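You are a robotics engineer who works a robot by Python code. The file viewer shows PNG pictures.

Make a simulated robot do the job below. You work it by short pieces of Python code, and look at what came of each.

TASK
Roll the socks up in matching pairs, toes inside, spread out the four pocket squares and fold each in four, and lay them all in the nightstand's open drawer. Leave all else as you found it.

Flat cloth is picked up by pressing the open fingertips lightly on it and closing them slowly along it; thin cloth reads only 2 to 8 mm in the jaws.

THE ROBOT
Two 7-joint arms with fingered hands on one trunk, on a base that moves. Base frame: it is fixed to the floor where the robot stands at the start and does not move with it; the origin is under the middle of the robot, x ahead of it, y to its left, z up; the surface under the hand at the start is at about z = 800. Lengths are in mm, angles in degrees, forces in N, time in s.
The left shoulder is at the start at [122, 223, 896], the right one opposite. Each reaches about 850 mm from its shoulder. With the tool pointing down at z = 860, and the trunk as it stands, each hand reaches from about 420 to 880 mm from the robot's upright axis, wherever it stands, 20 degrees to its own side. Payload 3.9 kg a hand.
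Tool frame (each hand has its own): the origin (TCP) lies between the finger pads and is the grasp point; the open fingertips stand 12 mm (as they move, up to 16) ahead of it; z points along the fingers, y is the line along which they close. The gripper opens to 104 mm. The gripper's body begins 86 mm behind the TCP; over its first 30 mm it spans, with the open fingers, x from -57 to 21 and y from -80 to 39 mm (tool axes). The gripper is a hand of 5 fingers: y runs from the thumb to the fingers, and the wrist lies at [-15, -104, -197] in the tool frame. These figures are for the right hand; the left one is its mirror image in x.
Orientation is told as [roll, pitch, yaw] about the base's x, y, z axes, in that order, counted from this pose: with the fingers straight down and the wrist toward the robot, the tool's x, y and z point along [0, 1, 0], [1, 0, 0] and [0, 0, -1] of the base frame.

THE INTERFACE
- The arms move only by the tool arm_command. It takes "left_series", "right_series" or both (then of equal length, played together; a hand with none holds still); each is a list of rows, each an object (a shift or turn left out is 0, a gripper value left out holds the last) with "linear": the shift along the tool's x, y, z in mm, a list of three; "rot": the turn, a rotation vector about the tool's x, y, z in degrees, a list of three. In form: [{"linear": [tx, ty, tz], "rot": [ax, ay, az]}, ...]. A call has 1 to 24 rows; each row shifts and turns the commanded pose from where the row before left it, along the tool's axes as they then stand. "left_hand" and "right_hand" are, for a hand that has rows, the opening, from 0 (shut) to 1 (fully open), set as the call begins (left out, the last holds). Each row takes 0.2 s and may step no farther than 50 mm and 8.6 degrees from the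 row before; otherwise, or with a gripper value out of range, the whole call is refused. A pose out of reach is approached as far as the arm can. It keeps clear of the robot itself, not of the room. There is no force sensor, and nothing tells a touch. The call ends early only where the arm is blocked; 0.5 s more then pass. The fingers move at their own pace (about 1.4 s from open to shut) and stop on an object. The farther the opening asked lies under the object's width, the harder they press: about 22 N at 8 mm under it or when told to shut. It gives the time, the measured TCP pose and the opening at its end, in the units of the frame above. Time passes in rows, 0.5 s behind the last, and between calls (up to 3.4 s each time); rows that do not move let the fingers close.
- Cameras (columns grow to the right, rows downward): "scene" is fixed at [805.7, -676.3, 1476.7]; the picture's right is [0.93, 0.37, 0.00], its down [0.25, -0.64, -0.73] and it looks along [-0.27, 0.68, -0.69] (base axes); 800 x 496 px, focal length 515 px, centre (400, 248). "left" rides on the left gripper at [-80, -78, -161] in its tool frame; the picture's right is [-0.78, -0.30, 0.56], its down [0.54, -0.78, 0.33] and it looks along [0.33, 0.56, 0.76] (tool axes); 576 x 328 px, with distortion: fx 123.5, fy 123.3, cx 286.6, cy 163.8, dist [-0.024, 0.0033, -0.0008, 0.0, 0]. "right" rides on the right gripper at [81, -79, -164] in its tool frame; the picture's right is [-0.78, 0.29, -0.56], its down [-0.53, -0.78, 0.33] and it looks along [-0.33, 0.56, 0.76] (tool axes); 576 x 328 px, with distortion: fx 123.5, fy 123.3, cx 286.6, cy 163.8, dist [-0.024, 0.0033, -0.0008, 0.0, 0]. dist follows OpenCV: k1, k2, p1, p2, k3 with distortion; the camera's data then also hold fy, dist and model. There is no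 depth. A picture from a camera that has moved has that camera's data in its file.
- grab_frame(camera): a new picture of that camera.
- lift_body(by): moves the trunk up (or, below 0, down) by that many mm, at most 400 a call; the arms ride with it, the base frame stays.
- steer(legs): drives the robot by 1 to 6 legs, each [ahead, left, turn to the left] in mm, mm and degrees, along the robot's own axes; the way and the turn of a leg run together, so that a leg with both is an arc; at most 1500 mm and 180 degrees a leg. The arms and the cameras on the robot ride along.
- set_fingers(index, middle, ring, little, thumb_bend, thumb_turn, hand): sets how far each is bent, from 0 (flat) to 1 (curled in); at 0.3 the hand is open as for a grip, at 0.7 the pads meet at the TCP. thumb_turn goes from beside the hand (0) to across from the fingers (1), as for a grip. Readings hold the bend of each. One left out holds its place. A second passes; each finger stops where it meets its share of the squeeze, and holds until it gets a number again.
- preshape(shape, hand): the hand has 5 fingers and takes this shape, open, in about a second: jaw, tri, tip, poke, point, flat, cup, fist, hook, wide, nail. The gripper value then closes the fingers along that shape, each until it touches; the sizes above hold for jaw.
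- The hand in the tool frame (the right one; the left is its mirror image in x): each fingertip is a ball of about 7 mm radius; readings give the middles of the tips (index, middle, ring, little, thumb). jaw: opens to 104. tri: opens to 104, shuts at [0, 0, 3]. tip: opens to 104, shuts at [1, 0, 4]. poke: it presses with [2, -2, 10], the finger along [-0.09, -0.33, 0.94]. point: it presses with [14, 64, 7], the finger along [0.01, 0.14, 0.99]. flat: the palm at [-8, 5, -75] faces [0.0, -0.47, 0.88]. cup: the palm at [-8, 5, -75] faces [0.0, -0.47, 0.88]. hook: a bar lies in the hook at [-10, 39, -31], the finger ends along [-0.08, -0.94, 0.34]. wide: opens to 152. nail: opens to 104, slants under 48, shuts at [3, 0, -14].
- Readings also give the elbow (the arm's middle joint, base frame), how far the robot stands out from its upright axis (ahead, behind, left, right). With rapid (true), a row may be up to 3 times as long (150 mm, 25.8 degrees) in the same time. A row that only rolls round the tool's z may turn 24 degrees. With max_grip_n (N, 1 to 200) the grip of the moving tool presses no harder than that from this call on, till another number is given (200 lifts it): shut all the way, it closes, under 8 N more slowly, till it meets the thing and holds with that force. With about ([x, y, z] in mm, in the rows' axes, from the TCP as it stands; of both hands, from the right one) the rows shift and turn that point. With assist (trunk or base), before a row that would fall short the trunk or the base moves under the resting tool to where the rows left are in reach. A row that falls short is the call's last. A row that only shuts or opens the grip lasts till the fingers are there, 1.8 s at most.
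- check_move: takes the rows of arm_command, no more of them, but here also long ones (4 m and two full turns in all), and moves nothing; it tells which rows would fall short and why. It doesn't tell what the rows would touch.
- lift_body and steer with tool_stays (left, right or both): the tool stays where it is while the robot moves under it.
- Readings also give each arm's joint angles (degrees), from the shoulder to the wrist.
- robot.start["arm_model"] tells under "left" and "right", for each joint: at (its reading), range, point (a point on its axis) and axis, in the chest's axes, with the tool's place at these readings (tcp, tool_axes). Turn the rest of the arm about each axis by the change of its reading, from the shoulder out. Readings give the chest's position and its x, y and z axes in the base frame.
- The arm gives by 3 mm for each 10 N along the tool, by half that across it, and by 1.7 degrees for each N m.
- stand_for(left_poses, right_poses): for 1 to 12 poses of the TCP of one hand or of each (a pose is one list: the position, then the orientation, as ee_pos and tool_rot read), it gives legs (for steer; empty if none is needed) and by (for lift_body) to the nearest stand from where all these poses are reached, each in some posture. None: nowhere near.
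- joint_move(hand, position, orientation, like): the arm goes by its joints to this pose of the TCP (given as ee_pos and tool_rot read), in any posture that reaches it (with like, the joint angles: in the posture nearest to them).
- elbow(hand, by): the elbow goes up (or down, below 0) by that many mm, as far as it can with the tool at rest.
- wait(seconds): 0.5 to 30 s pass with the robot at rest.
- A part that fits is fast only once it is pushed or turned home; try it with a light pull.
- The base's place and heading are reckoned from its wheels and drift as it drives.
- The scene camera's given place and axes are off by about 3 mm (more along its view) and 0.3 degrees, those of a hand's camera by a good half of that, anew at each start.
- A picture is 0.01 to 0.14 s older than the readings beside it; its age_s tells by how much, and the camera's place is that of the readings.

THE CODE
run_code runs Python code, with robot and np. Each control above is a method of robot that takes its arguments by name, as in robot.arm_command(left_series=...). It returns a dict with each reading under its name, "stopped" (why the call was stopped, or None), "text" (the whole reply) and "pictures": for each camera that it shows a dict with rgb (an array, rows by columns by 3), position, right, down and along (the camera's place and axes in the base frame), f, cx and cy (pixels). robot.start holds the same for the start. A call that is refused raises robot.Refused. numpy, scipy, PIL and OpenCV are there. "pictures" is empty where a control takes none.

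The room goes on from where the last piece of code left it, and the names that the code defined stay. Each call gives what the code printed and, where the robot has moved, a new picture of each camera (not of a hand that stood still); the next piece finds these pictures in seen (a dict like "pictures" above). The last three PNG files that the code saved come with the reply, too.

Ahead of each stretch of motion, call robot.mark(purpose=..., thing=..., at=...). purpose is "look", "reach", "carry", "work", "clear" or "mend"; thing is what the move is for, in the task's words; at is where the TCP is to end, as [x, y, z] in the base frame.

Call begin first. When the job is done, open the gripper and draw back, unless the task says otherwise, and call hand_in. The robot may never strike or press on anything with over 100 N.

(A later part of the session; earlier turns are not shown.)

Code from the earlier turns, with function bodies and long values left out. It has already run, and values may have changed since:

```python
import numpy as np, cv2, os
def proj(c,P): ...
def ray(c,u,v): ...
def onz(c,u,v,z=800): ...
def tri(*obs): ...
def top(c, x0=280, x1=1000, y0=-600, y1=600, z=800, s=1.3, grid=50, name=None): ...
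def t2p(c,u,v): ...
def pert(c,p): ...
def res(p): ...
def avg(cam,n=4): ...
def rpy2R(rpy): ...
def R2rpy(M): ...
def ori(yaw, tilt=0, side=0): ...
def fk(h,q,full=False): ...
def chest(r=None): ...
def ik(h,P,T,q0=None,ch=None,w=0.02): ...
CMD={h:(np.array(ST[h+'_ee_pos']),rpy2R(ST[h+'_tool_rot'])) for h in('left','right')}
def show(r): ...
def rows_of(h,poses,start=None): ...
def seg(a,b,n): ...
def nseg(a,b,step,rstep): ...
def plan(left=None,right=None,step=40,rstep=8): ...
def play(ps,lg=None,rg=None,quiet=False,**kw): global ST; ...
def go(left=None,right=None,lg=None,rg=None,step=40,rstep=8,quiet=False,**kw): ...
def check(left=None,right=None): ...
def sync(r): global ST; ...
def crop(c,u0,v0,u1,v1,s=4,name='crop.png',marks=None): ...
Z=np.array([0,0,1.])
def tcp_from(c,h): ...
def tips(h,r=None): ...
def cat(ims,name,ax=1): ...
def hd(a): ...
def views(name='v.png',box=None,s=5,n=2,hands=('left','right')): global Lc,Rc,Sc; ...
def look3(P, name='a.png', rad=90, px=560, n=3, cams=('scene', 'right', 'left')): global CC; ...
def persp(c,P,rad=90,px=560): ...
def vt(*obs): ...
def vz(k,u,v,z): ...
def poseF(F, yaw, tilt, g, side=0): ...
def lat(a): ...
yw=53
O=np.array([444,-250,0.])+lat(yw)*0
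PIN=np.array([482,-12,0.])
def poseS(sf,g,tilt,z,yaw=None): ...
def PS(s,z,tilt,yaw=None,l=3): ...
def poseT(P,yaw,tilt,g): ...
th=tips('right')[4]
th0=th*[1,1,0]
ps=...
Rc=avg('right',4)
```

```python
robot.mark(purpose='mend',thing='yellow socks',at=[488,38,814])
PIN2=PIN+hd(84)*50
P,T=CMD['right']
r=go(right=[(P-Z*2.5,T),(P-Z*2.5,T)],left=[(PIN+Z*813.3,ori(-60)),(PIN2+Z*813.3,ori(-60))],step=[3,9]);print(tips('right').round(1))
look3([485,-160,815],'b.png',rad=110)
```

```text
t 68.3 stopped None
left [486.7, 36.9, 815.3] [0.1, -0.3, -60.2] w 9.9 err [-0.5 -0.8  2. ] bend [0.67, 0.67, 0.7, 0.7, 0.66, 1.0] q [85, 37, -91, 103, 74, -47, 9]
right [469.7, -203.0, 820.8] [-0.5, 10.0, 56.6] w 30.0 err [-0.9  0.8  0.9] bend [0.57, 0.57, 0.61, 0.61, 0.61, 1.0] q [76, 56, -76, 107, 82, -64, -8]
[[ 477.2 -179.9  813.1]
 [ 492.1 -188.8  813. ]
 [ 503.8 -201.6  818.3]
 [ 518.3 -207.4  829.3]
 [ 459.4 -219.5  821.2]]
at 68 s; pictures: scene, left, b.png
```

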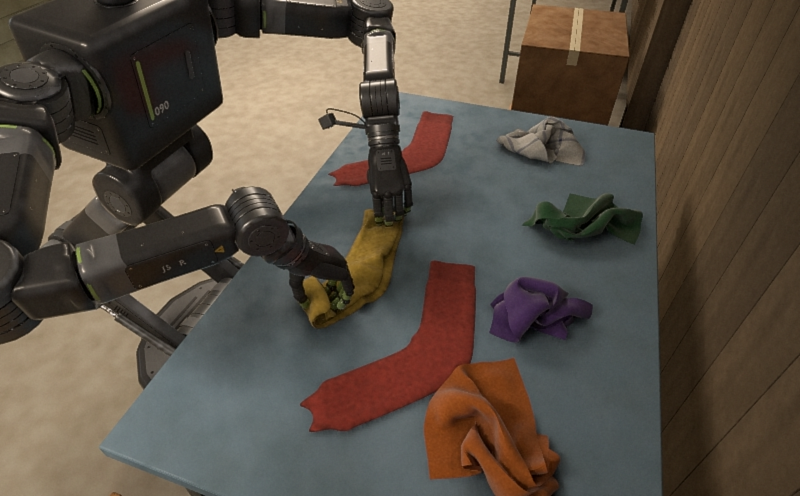

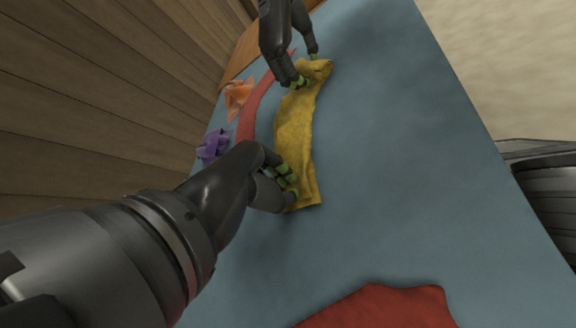

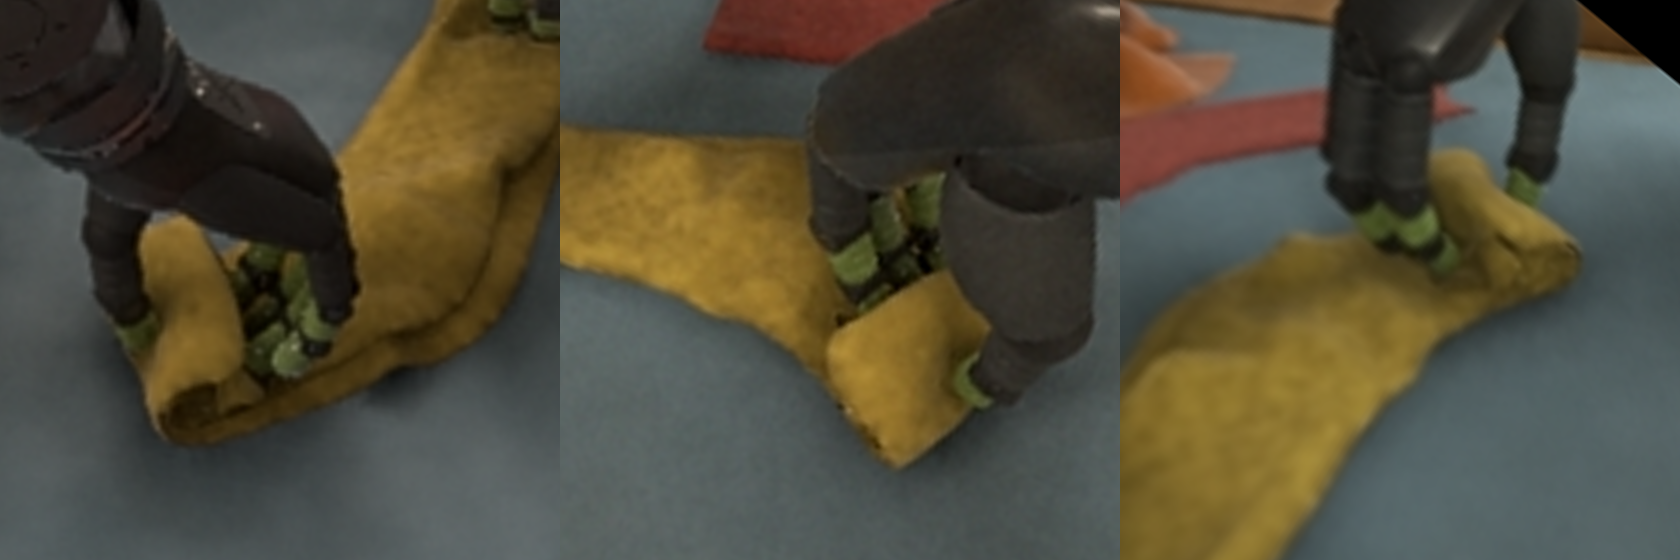

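```python
robot.mark(purpose='work',thing='yellow socks',at=[490,-167,834])
O=CMD['right'][0]*[1,1,0];yw=60
ps=[PS(s,z,t,y,0) for s,z,t,y in[(-2,822,4,57),(-3,824,0,57),(-3,827,0,57),(-3,832,4,57),(-1,838,12,58),(4,842,20,59),(11,842,28,60),(19,840,35,61),(27,838,41,62),(35,836,45,63),(41,834,46,64)]]
r=play(dict(right=ps),rg=0,max_grip_n=7);print(tips('right').round(1))
look3(O+hd(yw)*25+Z*820,'b.png',rad=70)
```

```text
t 71.8 stopped None
left [486.8, 37.3, 815.2] [0.1, -0.3, -60.2] w 9.9 err [-0.4 -0.4  1.9] bend [0.67, 0.67, 0.7, 0.7, 0.66, 1.0] q [85, 37, -91, 103, 74, -47, 9]
right [490.7, -167.4, 833.6] [-0.1, 46.2, 63.7] w 17.2 err [-0.4  0.8 -0.4] bend [0.66, 0.64, 0.67, 0.66, 0.65, 1.0] q [88, 26, -88, 80, 82, -97, -9]
[[ 488.7 -158.5  820.6]
 [ 504.4 -164.2  819.6]
 [ 518.3 -172.3  824.9]
 [ 537.5 -168.8  831.5]
 [ 487.3 -171.3  837.1]]
at 72 s; pictures: scene, right, b.png
```

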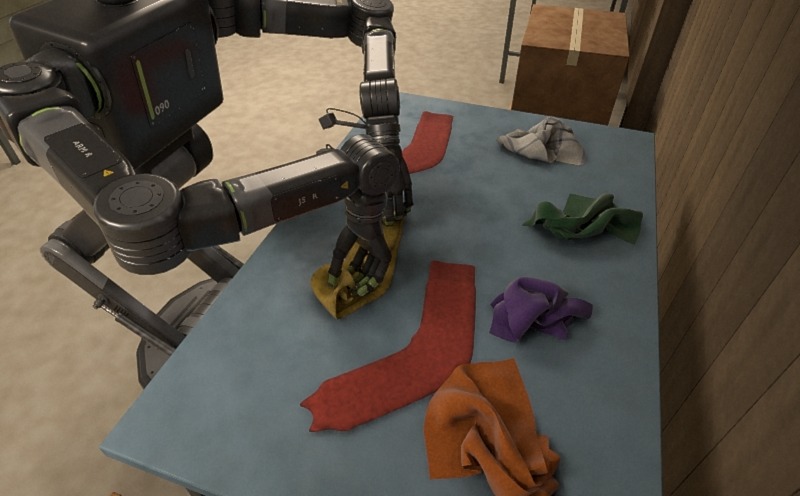

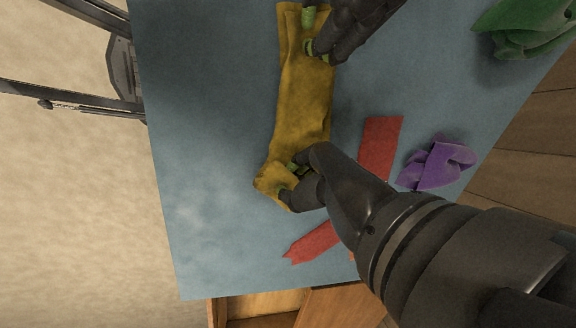

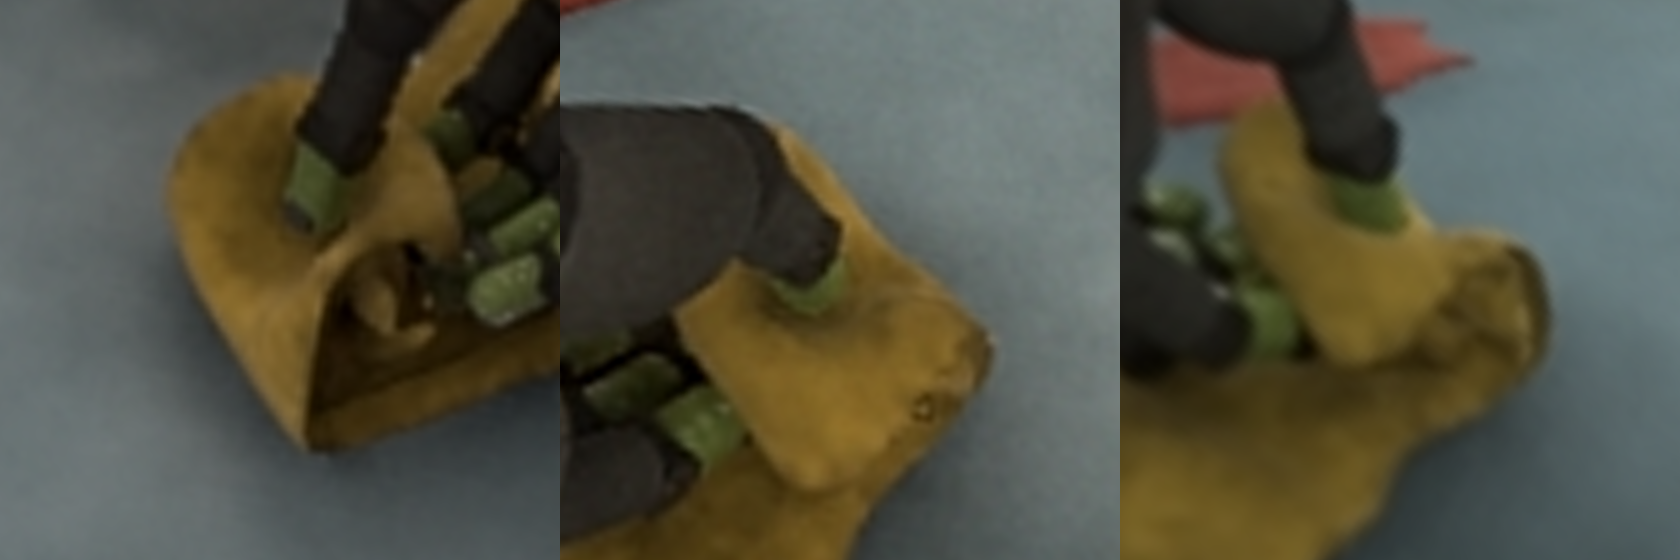

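```python
Fn=tips('right')[:2].mean(0)*[1,1,0]+lat(64)*2.5
ps=[poseF(Fn+hd(66)*s+Z*z,66,t,g) for s,z,t,g in[(2,821,46,.2),(5,822,45,.25),(12,822,44,.25),(19,823,42,.25),(26,826,39,.25),(31,834,33,.25),(33,846,26,.25)]]
r=play(dict(right=ps),rg=.25);print(tips('right').round(1))
look3(O+hd(yw)*35+Z*815,'b.png',rad=70)
```

```text
t 73.9 stopped None
left [486.9, 37.4, 815.2] [0.1, -0.3, -60.2] w 9.9 err [-0.3 -0.3  1.9] bend [0.67, 0.67, 0.7, 0.7, 0.66, 1.0] q [85, 37, -91, 103, 74, -47, 9]
right [500.8, -144.6, 857.6] [-0.3, 26.3, 65.9] w 25.1 err [-0.2  0.7 -1.2] bend [0.6, 0.6, 0.6, 0.6, 0.61, 1.0] q [87, 34, -80, 90, 84, -84, -11]
[[ 501.9 -126.8  844.5]
 [ 517.5 -134.2  845.3]
 [ 533.5 -138.5  848.5]
 [ 550.1 -139.   859. ]
 [ 491.9 -162.9  864.3]]
at 74 s; pictures: scene, right, b.png
```

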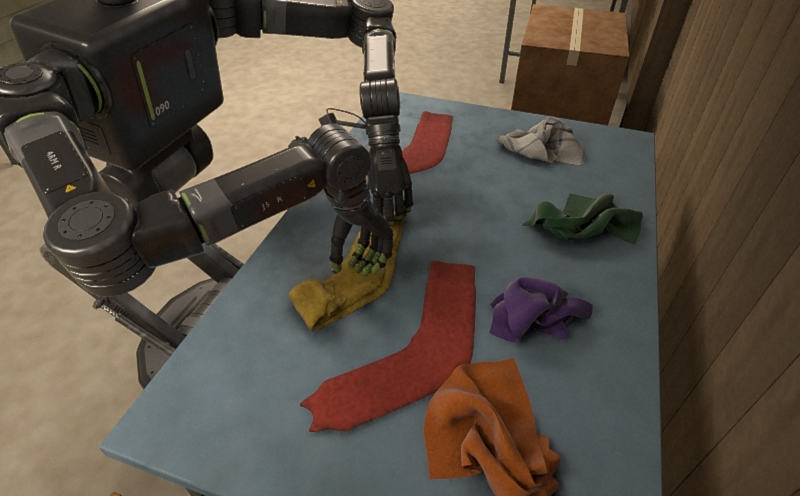

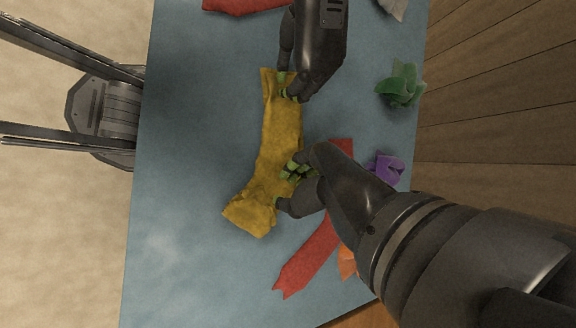

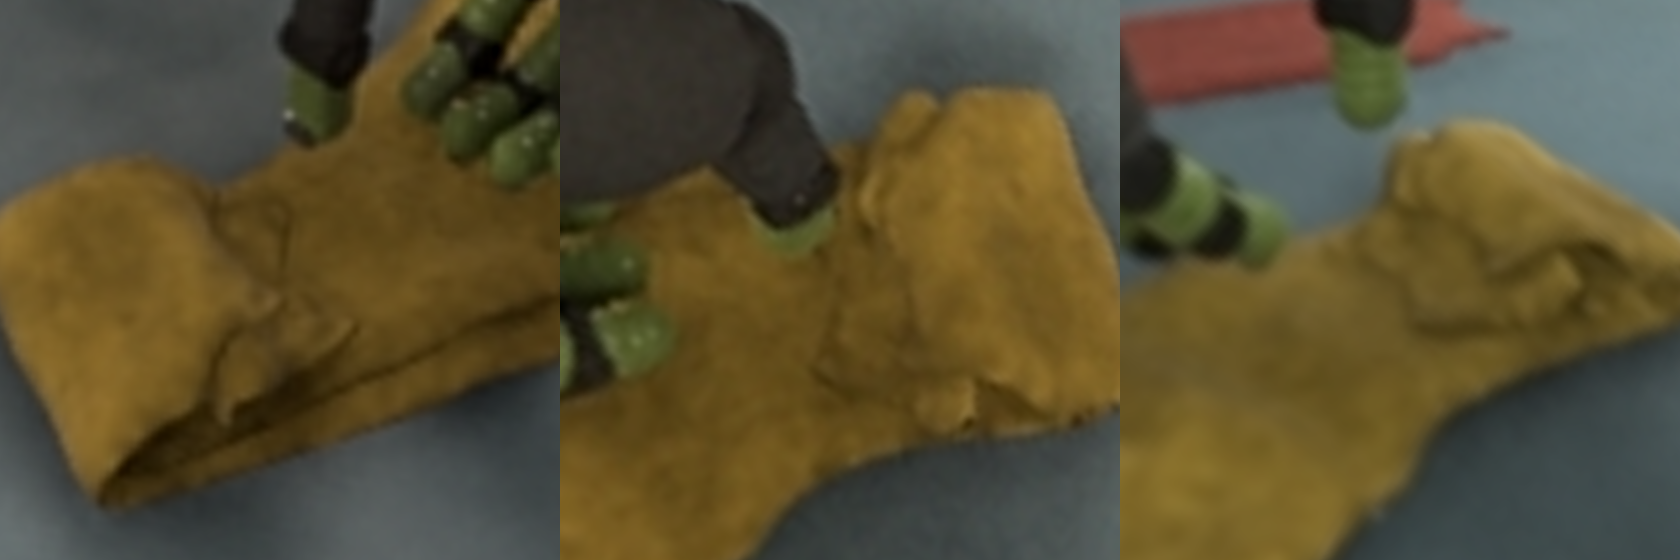

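```python
look3([470,-195,812],'a.png',rad=75,px=560,n=6)
cat([top(CC[k],380,600,-270,80,806,2.2) for k in('scene','right')],'top.png')
```

```text
at 74 s; pictures: a.png, top.png
```

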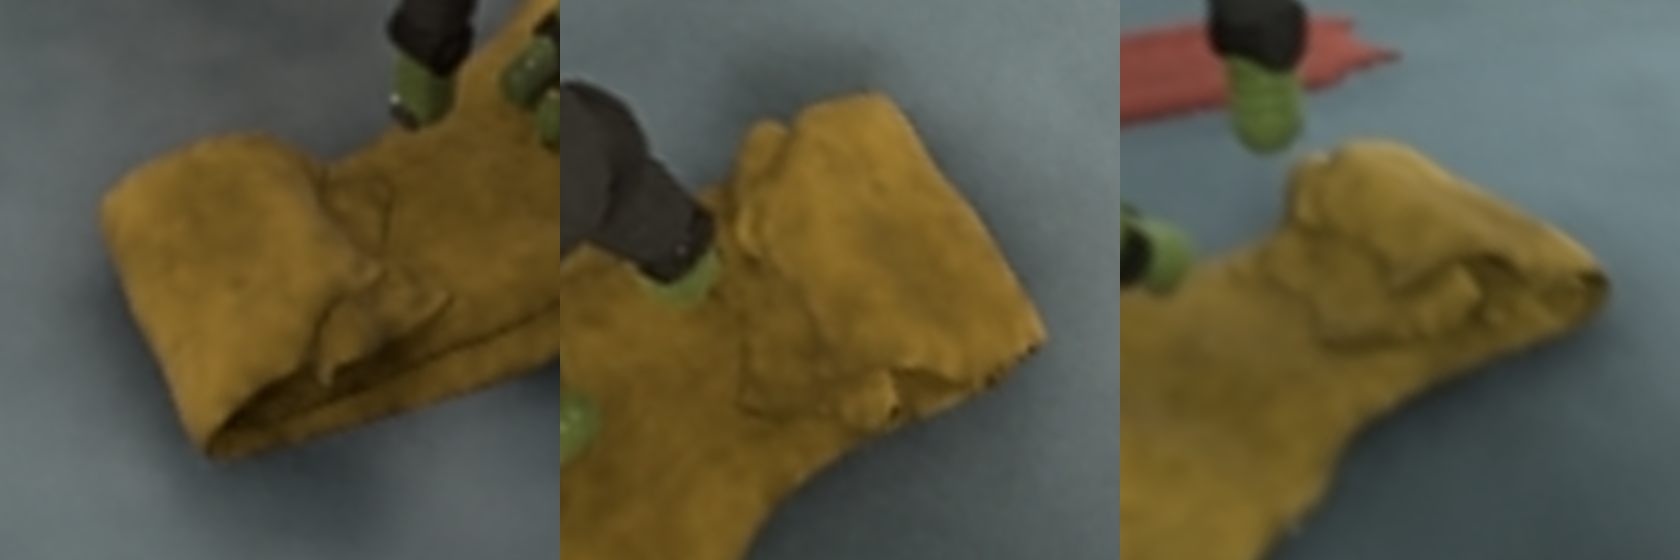

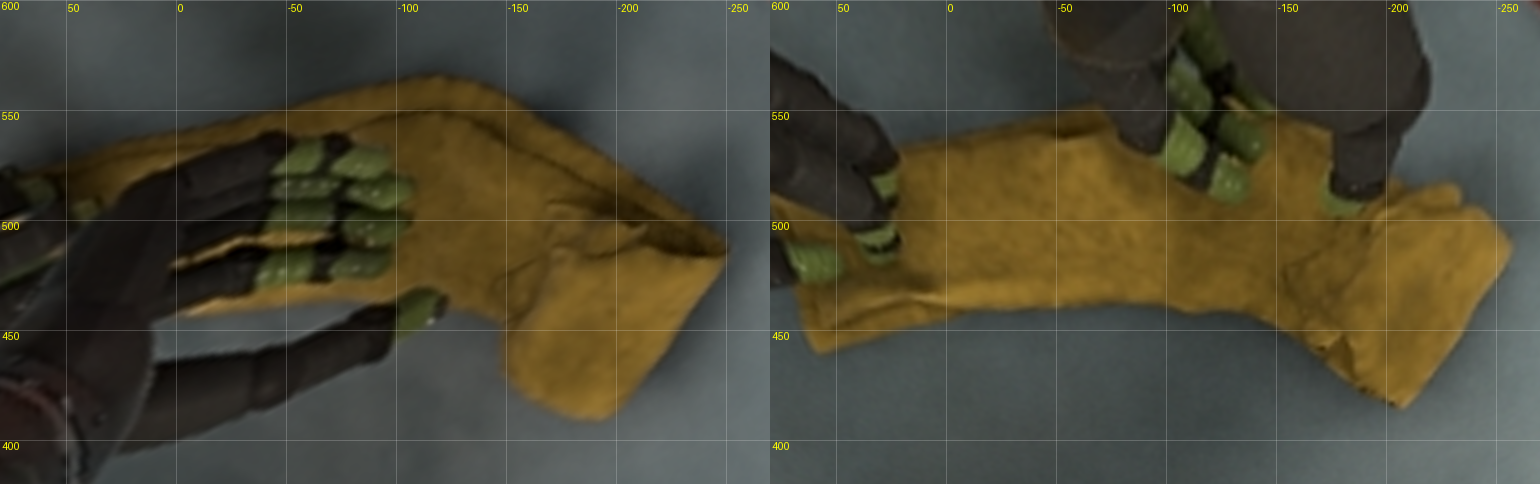

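```python
O=np.array([451,-229,0.]);yw=58
Fa=O+hd(yw)*32+lat(yw)*3
r=go(right=[poseF(Fa+hd(yw)*6+Z*850,yw,-2,.3),poseF(Fa+Z*833,yw,-11,.3),poseF(Fa+Z*816.5,yw,-11,.3)],rg=.3,step=[20,10,7]);print(tips('right').round(1))
ps=[PS(s,z,t) for s,z,t in[(10,813,-11),(11,813,-11),(12,813.5,-10),(12,814,-9),(12,815,-8)]]
r=play(dict(right=ps),rg=0,max_grip_n=7);print(tips('right').round(1))
look3(O+hd(yw)*20+Z*815,'b.png',rad=70)
```

```text
t 76.6 stopped None
left [487.0, 37.3, 815.1] [0.2, -0.2, -60.1] w 9.6 err [-0.2 -0.4  1.8] bend [0.67, 0.67, 0.7, 0.7, 0.66, 1.0] q [85, 37, -91, 103, 74, -47, 9]
right [453.0, -220.3, 817.1] [-0.2, -11.2, 58.0] w 30.4 err [ 0.  -0.1  0.9] bend [0.58, 0.58, 0.58, 0.58, 0.59, 1.0] q [63, 71, -71, 112, 97, -38, -29]
[[ 460.  -198.   817.7]
 [ 474.4 -206.   818.4]
 [ 489.6 -215.2  822. ]
 [ 501.3 -224.2  833.6]
 [ 441.5 -238.6  809.9]]
t 78.1 stopped None
left [486.9, 37.5, 815.2] [0.1, -0.2, -60.1] w 9.9 err [-0.3 -0.2  1.9] bend [0.67, 0.67, 0.7, 0.7, 0.66, 1.0] q [85, 37, -91, 103, 74, -47, 9]
right [455.5, -215.5, 818.0] [-0.3, -8.6, 57.9] w 0.0 err [0.7 1.7 3. ] bend [0.69, 0.7, 0.7, 0.71, 0.7, 1.0] q [64, 69, -71, 112, 93, -41, -25]
[[ 452.5 -208.8  814.4]
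 [ 468.5 -215.9  814.1]
 [ 482.2 -224.2  819.1]
 [ 491.8 -238.4  829.9]
 [ 449.3 -226.5  811.3]]
at 79 s; pictures: scene, right, b.png
```

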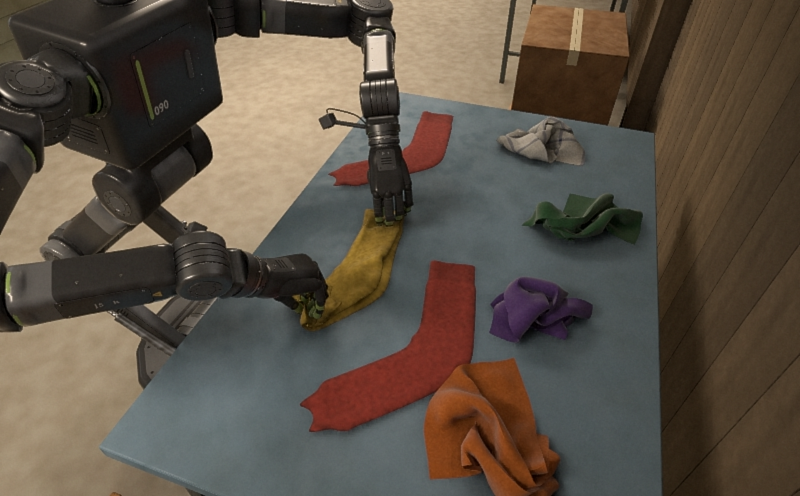

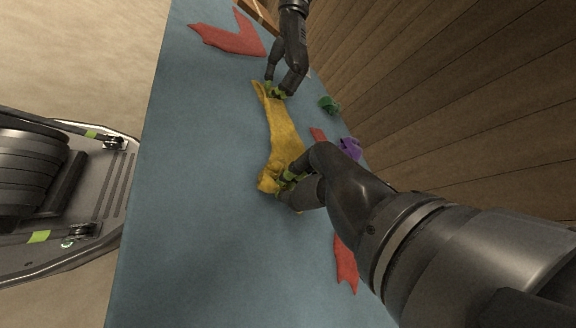

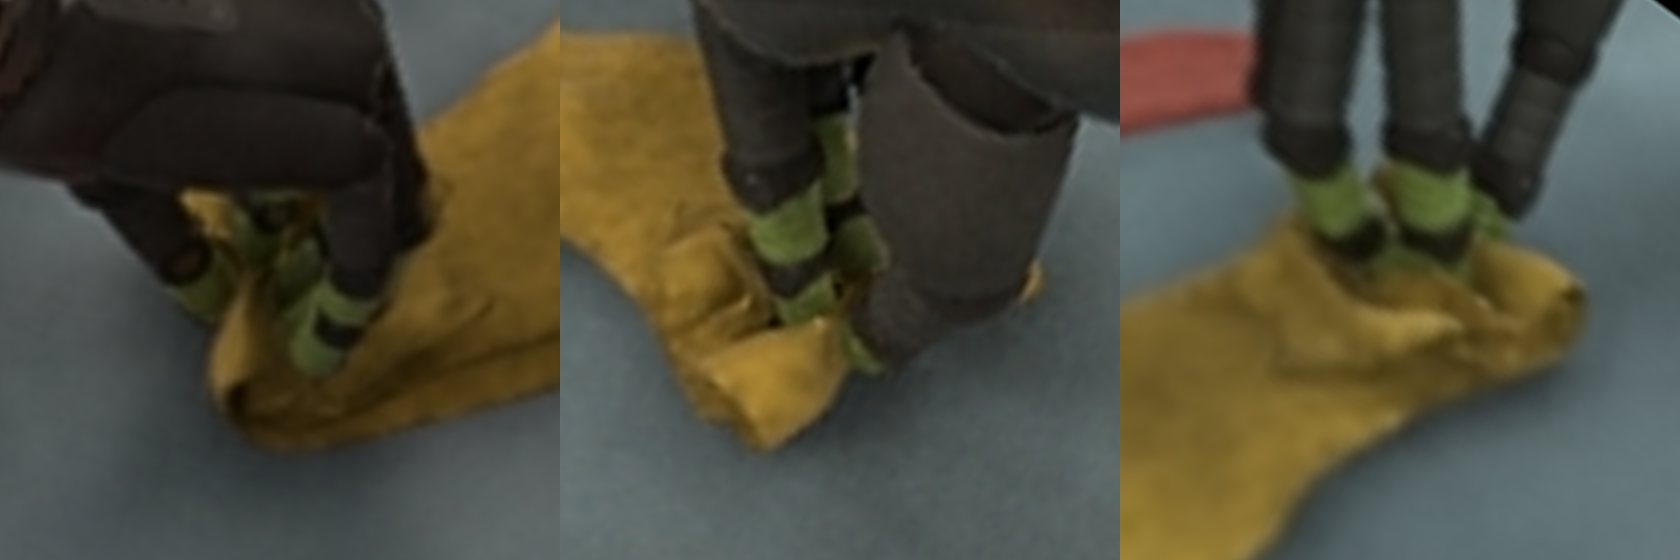

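```python
def arcP(s,z,t,y):
    # centre line bends from heading 58 to 74 at s=60
    p=O+hd(58)*min(s,60)+hd(74)*max(s-60,0)+lat(y)*3
    return (p+Z*z,ori(y,t))
ps=[arcP(*a) for a in[(13,823,-6,58),(18,835,-2,58),(29,849,3,59),(43,862,9,61),(58,871,15,64),(75,874,22,67)]]
r=play(dict(right=ps));print(tips('right').round(1))
look3(O+hd(60)*65+Z*835,'b.png',rad=70)
```

```text
t 80.5 stopped None
left [486.9, 37.3, 815.2] [0.2, -0.2, -60.1] w 9.9 err [-0.3 -0.4  1.9] bend [0.67, 0.67, 0.7, 0.7, 0.66, 1.0] q [85, 37, -91, 103, 74, -47, 9]
right [483.4, -162.8, 873.5] [-0.2, 22.1, 66.8] w 0.0 err [-0.8 -0.3 -0.5] bend [0.7, 0.71, 0.72, 0.72, 0.69, 1.0] q [86, 41, -76, 97, 86, -83, -12]
[[ 477.7 -159.7  869.1]
 [ 493.9 -166.7  868.5]
 [ 508.4 -173.8  873.5]
 [ 525.2 -174.2  883.7]
 [ 479.1 -174.9  873.9]]
at 81 s; pictures: scene, right, b.png
```

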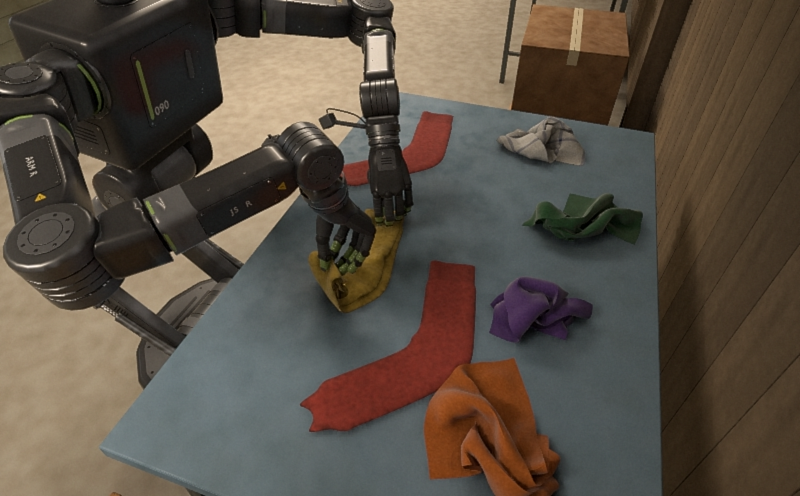

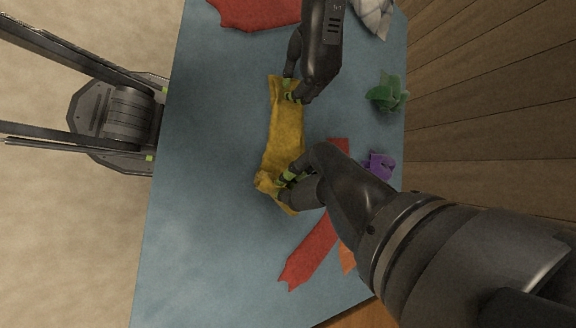

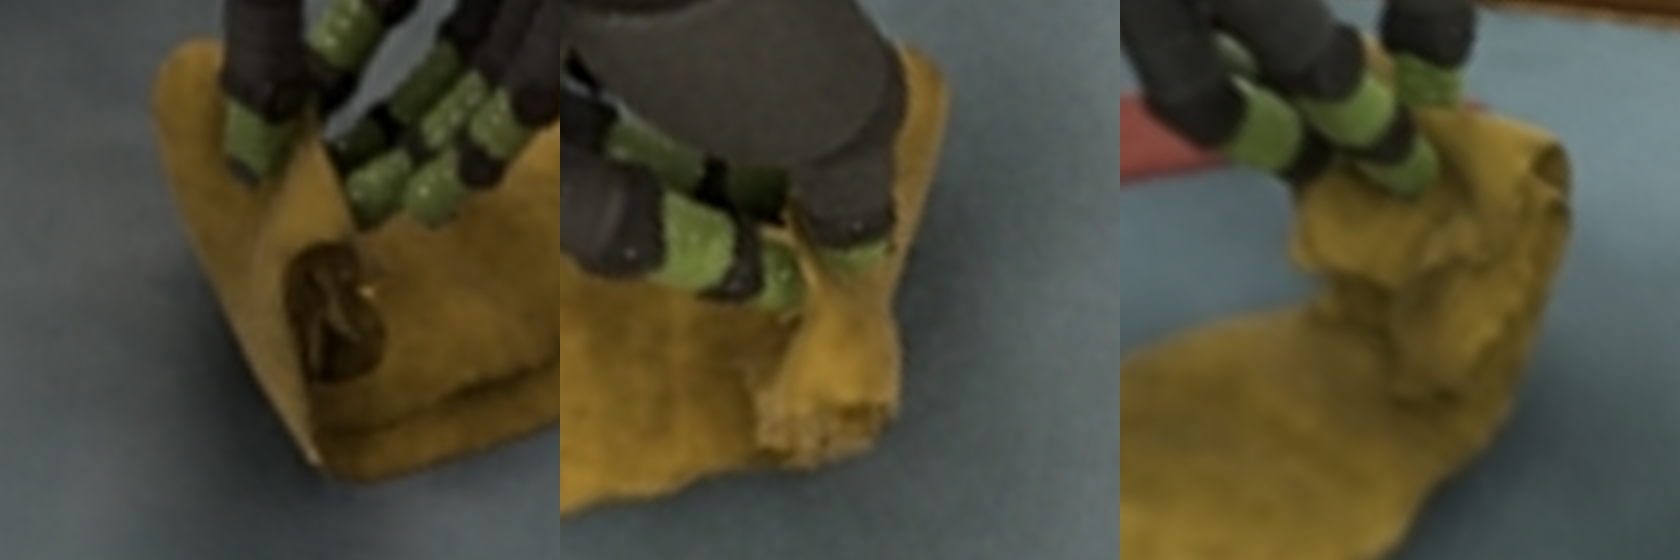

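```python
ps=[arcP(*a) for a in[(90,868,28,70),(103,857,33,73),(112,845,36,75),(116,834,37,77),(112,829,36,78)]]
r=play(dict(right=ps));print(tips('right').round(1))
look3(O+hd(64)*85+Z*815,'b.png',rad=75)
```

```text
t 82.1 stopped None
left [487.0, 37.4, 815.2] [0.1, -0.2, -60.1] w 9.9 err [-0.2 -0.3  1.9] bend [0.67, 0.67, 0.7, 0.7, 0.66, 1.0] q [85, 37, -91, 103, 74, -48, 9]
right [493.7, -126.2, 828.4] [-0.2, 36.1, 77.7] w 0.0 err [-0.5  1.3 -0.6] bend [0.7, 0.71, 0.72, 0.72, 0.7, 1.0] q [87, 26, -85, 85, 82, -89, -19]
[[ 487.3 -125.3  824. ]
 [ 504.5 -129.3  823.4]
 [ 520.3 -132.2  828.4]
 [ 537.4 -127.2  836.9]
 [ 491.1 -136.6  831.5]]
at 82 s; pictures: scene, right, b.png
```

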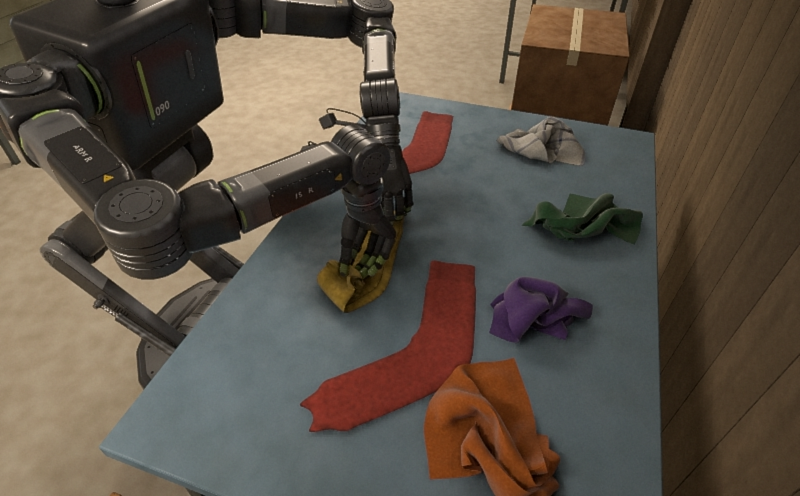

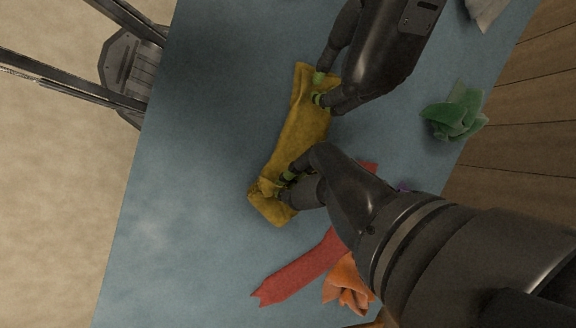

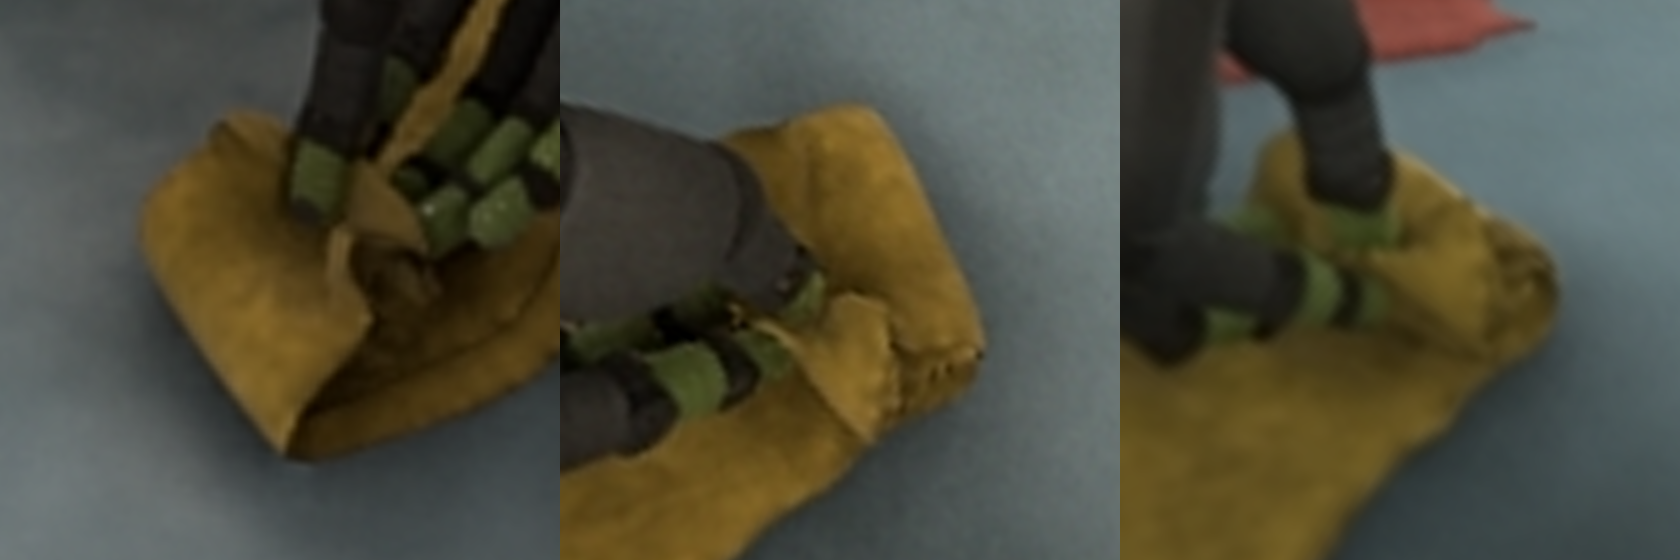

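```python
th0=tips('right')[4]*[1,1,0]
ps=[poseT(th0+hd(78)*s+Z*z,78,t,g) for s,z,t,g in[(3,831,30,.1),(4,831,23,.18),(5,829,15,.22),(6,826,8,.25),(6,824,2,.25)]]
r=play(dict(right=ps),rg=.25);print(tips('right').round(1))
look3(O+hd(64)*90+Z*815,'b.png',rad=75)
P,T=CMD['right']
r=go(right=[(P+Z*14+hd(78)*4,ori(78,0)),(P+Z*45-hd(78)*5,ori(78,-8))],step=[7,16])
look3(O+hd(64)*90+Z*815,'a.png',rad=75)
```

```text
t 84.0 stopped None
left [487.1, 37.4, 815.1] [0.1, -0.2, -60.1] w 9.6 err [-0.1 -0.3  1.8] bend [0.67, 0.67, 0.7, 0.7, 0.66, 1.0] q [85, 37, -91, 103, 74, -47, 9]
right [496.8, -109.8, 826.6] [-0.2, 2.2, 77.9] w 25.7 err [0.1 0.8 0.3] bend [0.6, 0.6, 0.6, 0.6, 0.6, 1.0] q [74, 42, -72, 95, 91, -64, -31]
[[ 494.6  -88.8  821.1]
 [ 512.2  -90.5  822.3]
 [ 527.   -96.7  826. ]
 [ 542.3  -96.4  838.3]
 [ 492.8 -130.7  824.5]]
t 85.8 stopped None
left [487.1, 37.4, 815.1] [0.1, -0.2, -60.1] w 9.6 err [-0.1 -0.3  1.8] bend [0.67, 0.67, 0.7, 0.7, 0.66, 1.0] q [85, 37, -91, 103, 74, -47, 9]
right [495.1, -114.9, 871.1] [-0.1, -8.0, 77.8] w 25.7 err [-0.5  0.6 -0.2] bend [0.6, 0.6, 0.6, 0.6, 0.61, 1.0] q [72, 47, -65, 98, 99, -61, -36]
at 86 s; pictures: scene, right, b.png, a.png
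```

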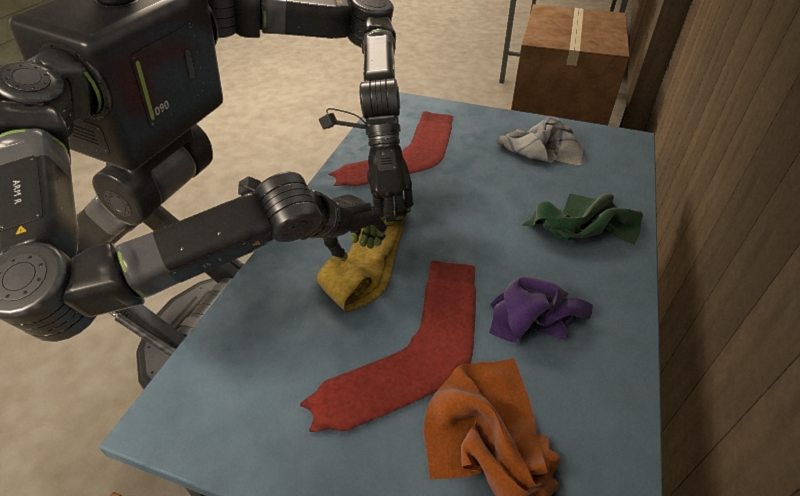

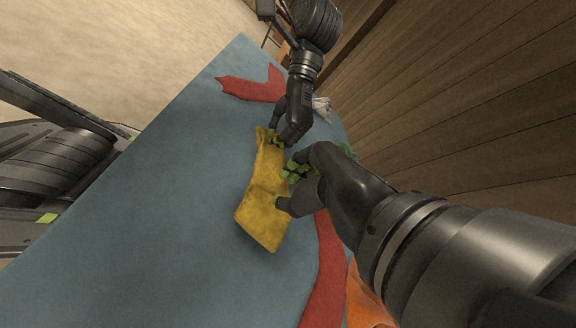

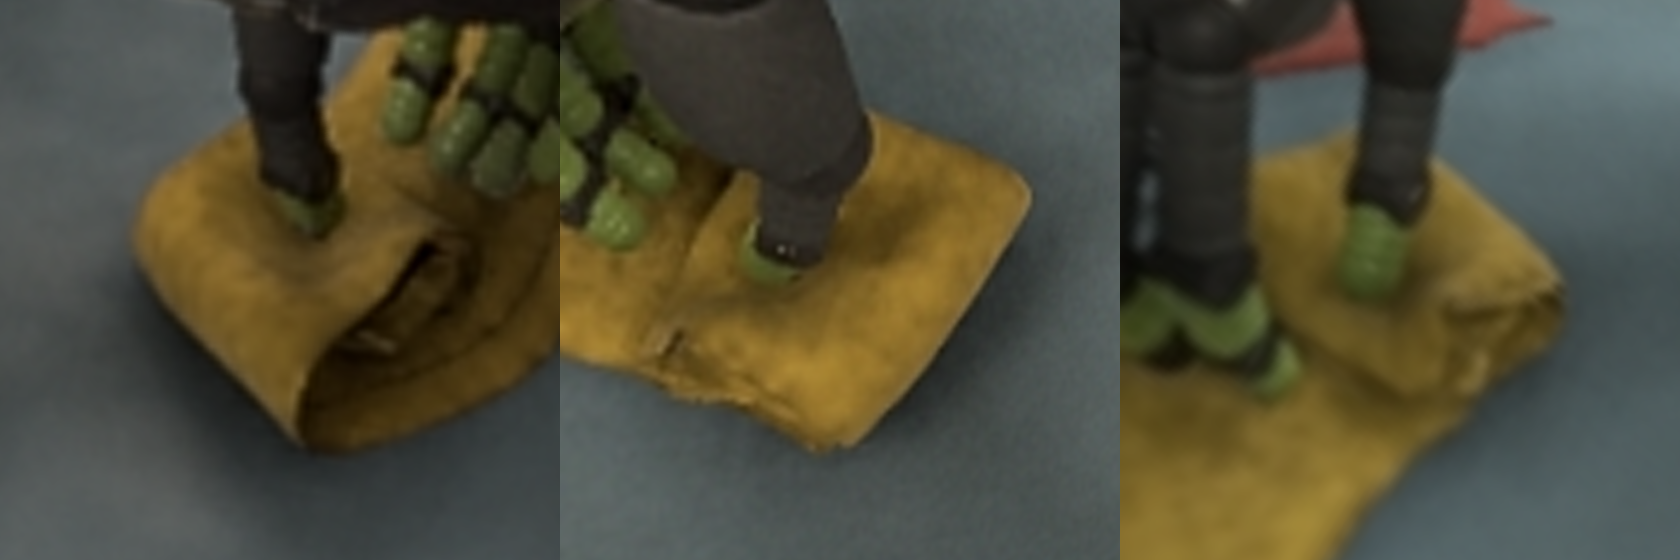

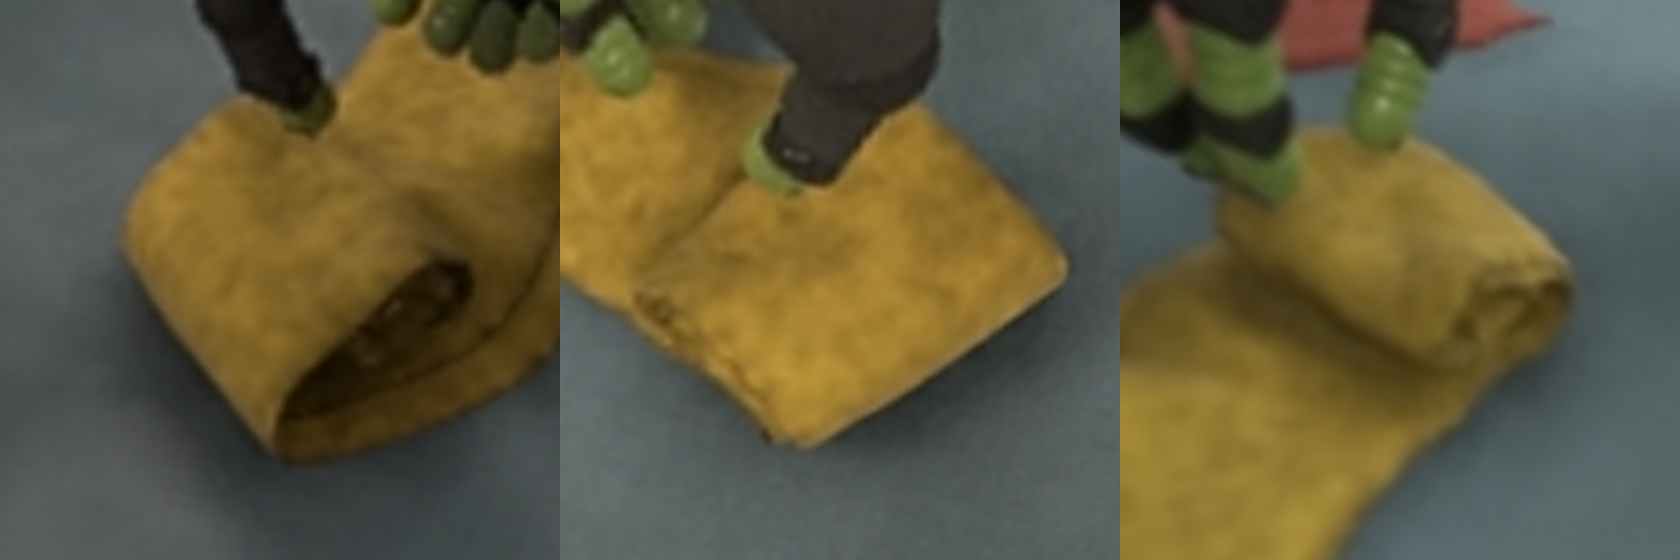

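```python
print('J outer',vz('scene',275,450,806),'J inner',vz('right',790,440,810),vz('left',1565,305,812))
print('front outer',vt(('scene',450,262),('left',1225,190)))
print('top outer',vt(('scene',330,335),('right',985,170),('left',1400,135)))
cat([top(CC[k],400,600,-240,90,815,2.4) for k in('scene','right')],'top.png')
```

```text
J outer [ 516.  -193.3  806. ] J inner [ 446.7 -155.6  810. ] [ 448.4 -161.6  812. ]
front outer (array([ 535.9, -136.6,  836.5]), [0.7, 0.7])
top outer (array([ 516.8, -177.1,  840.4]), [5.9, 6.0, 10.1])
at 86 s; pictures: top.png
```

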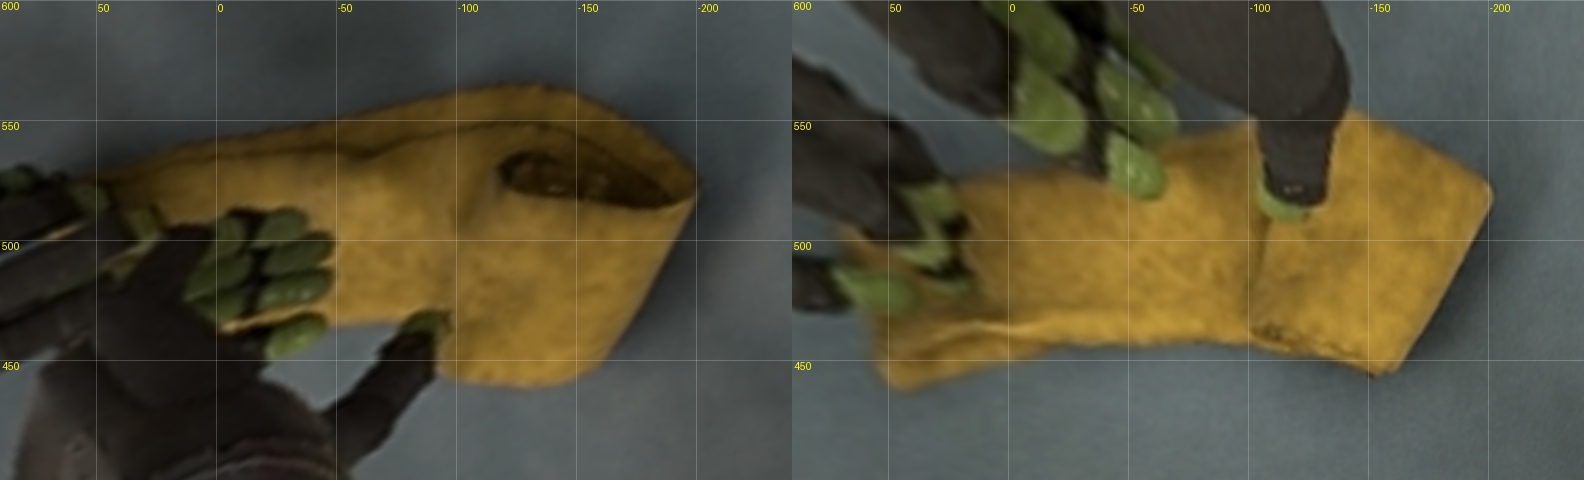

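```python
robot.mark(purpose='reach',thing='yellow socks',at=[487,-205,760])
wl=[([486,42,845],ori(-60)),([480,215,880],ori(-62))]
wr=[([493,-135,868],ori(80,-14)),([487,-205,850],ori(84,-28))]
check(left=wl,right=wr+[([487,-205,755],ori(84,-28)),([485,0,765],ori(100,-28))])
r=go(left=wl,right=wr,step=[15,35])
r=robot.preshape(shape='flat',hand='right');ST=r;show(r);print(r['right_fingertips'],r['right_elbow']);print(tips('right').round(1))
```

```text
Traceback (most recent call last):
  File "code39", line 5, in <module>
    check(left=wl,right=wr+[([487,-205,755],ori(84,-28)),([485,0,765],ori(100,-28))])
    ~~~~~^^^^^^^^^^^^^^^^^^^^^^^^^^^^^^^^^^^^^^^^^^^^^^^^^^^^^^^^^^^^^^^^^^^^^^^^^^^^
  File "code4", line 81, in check
    r=robot.check_move(**a);print(r['text']);return r
Refused: give rows for one hand, or as many for the one as for the other
at 86 s; pictures: none, as the robot has not moved
```

```python
check(right=wr+[([487,-205,755],ori(84,-28)),([485,0,765],ori(100,-28))])
for P,T in [([487,-205,755],ori(84,-28)),([485,0,765],ori(100,-28))]: print(ik('right',P,T))
r=go(left=wl,right=wr,step=[15,35])
r=robot.preshape(shape='flat',hand='right');ST=r;show(r);print(r['right_fingertips'],r['right_elbow']);print(tips('right').round(1))
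```

```text
every row is in reach
right fingertips at the last pose, as now bent (base frame): [[476.0, 19.0, 770.0], [492.0, 22.0, 771.0], [508.0, 23.0, 774.0], [524.0, 22.0, 785.0], [488.0, -16.0, 752.0]]
(array([ 43.,  48., -45.,  76., 124., -67., -87.]), 0.0, 0.0, array([ 190., -457.,  926.]))
(array([ 55.,  24., -57.,  71., 114., -66., -80.]), 0.0, 0.0, array([ 277., -343.,  908.]))
t 88.0 stopped None
left [480.1, 215.7, 879.3] [0.2, -0.4, -62.2] w 12.9 err [ 0.1  0.7 -0.7] bend [0.65, 0.65, 0.66, 0.65, 0.65, 1.0] q [89, 63, -85, 106, 101, -54, -24]
right [486.7, -203.7, 850.3] [-0.2, -28.2, 83.9] w 25.7 err [-0.3  1.3  0.3] bend [0.6, 0.6, 0.6, 0.6, 0.61, 1.0] q [54, 56, -52, 86, 130, -64, -77]
t 88.9 stopped None
left [480.0, 215.3, 879.3] [0.2, -0.3, -62.2] w 12.9 err [ 0.   0.3 -0.7] bend [0.65, 0.65, 0.66, 0.65, 0.65, 1.0] q [89, 63, -85, 106, 101, -54, -24]
right [486.6, -203.9, 850.4] [-0.2, -28.1, 83.9] w 0.0 err [-0.4  1.1  0.4] bend [0.03, 0.04, 0.05, 0.11, 0.74, 0.23] q [54, 56, -52, 87, 130, -64, -77]
[[10.7, 92.9, -19.8], [-10.5, 101.1, -14.0], [-32.0, 92.8, -17.8], [-53.1, 70.0, -29.9], [45.6, 52.7, -46.2]] [193.0, -488.0, 981.0]
[[ 483.6 -130.5  911.6]
 [ 505.8 -122.9  910.4]
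 [ 526.2 -134.3  909.9]
 [ 544.4 -162.2  909.9]
 [ 443.7 -174.4  915.8]]
at 89 s; pictures: scene, right, left
```

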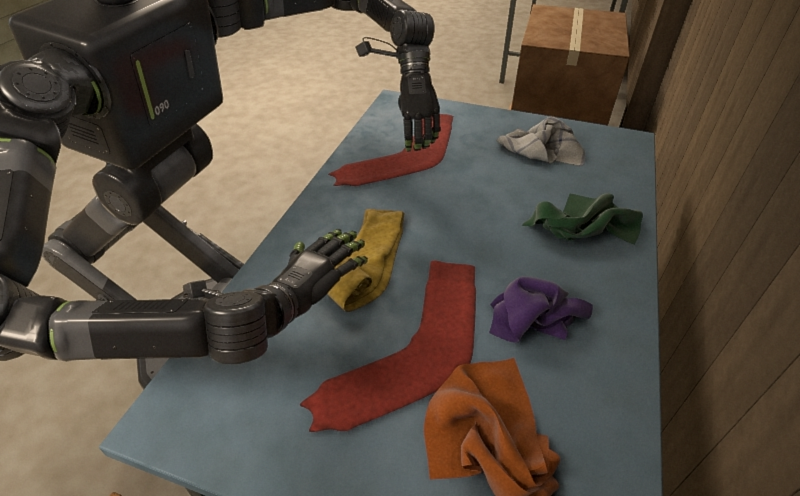

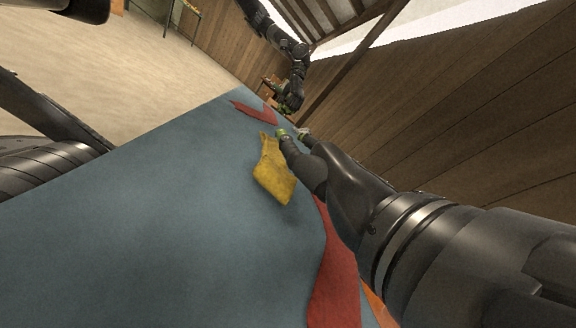

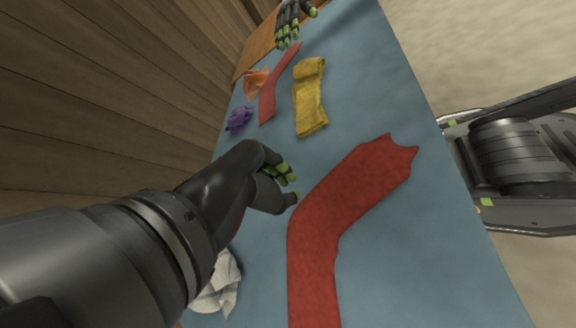

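```python
robot.mark(purpose='work',thing='yellow socks',at=[480,-125,764])
def flatpose(c,off,yaw,plate,tilt=-31,l=15):
    T=ori(yaw,tilt);tipup=(T@np.array([0,97,-17.]))[2]-7
    return (np.array([c[0],c[1],0.])+hd(yaw)*off+lat(yaw)*l+Z*(plate-tipup),T)
c0=np.array([492,-146,0.])
r=go(right=[flatpose(c0,-58,78,850),flatpose(c0,-58,78,821)],step=[20,8]);print(tips('right').round(1),r['right_elbow'])
look3(c0+Z*815,'b.png',rad=100)
ps=[];c=c0.copy();u=0
for k in range(8):
    u+=5;y=78+u*0.42;c=c+hd(78+u*.4)*5
    ps.append(flatpose(c,-58+u,y,821))
r=play(dict(right=ps));print(tips('right').round(1),c)
look3(c+Z*815,'a.png',rad=100)
```

```text
t 91.0 stopped None
left [479.9, 215.6, 879.3] [0.2, -0.3, -62.2] w 12.9 err [-0.1  0.6 -0.7] bend [0.65, 0.65, 0.66, 0.65, 0.65, 1.0] q [89, 63, -85, 106, 101, -55, -24]
right [464.4, -198.9, 763.3] [0.1, -30.7, 78.1] w 0.0 err [-0.9  0.7 -0.2] bend [0.0, 0.0, 0.0, 0.0, 0.7, 0.0] q [41, 56, -50, 87, 133, -54, -87]
[[ 467.4 -127.3  832.1]
 [ 491.8 -121.6  834.2]
 [ 510.8 -136.   833.9]
 [ 528.3 -165.5  832.9]
 [ 429.5 -166.2  832.6]] [161.0, -488.0, 947.0]
t 93.2 stopped None
left [479.9, 216.2, 878.9] [0.2, -0.4, -62.2] w 12.9 err [-0.1  1.2 -1.1] bend [0.65, 0.65, 0.66, 0.65, 0.65, 1.0] q [89, 63, -85, 106, 101, -54, -24]
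right [480.5, -124.0, 763.2] [-0.2, -30.7, 94.9] w 0.0 err [-0.1  1.4 -0.3] bend [0.02, 0.0, 0.0, 0.0, 0.7, 0.0] q [52, 41, -57, 74, 128, -68, -89]
[[ 464.8  -55.9  827.8]
 [ 484.3  -42.1  834.2]
 [ 506.6  -50.5  833.5]
 [ 531.9  -73.7  833. ]
 [ 437.4 -102.7  832.4]] [ 494.08674871 -106.18246264    0.        ]
at 93 s; pictures: scene, right, b.png, a.png
```

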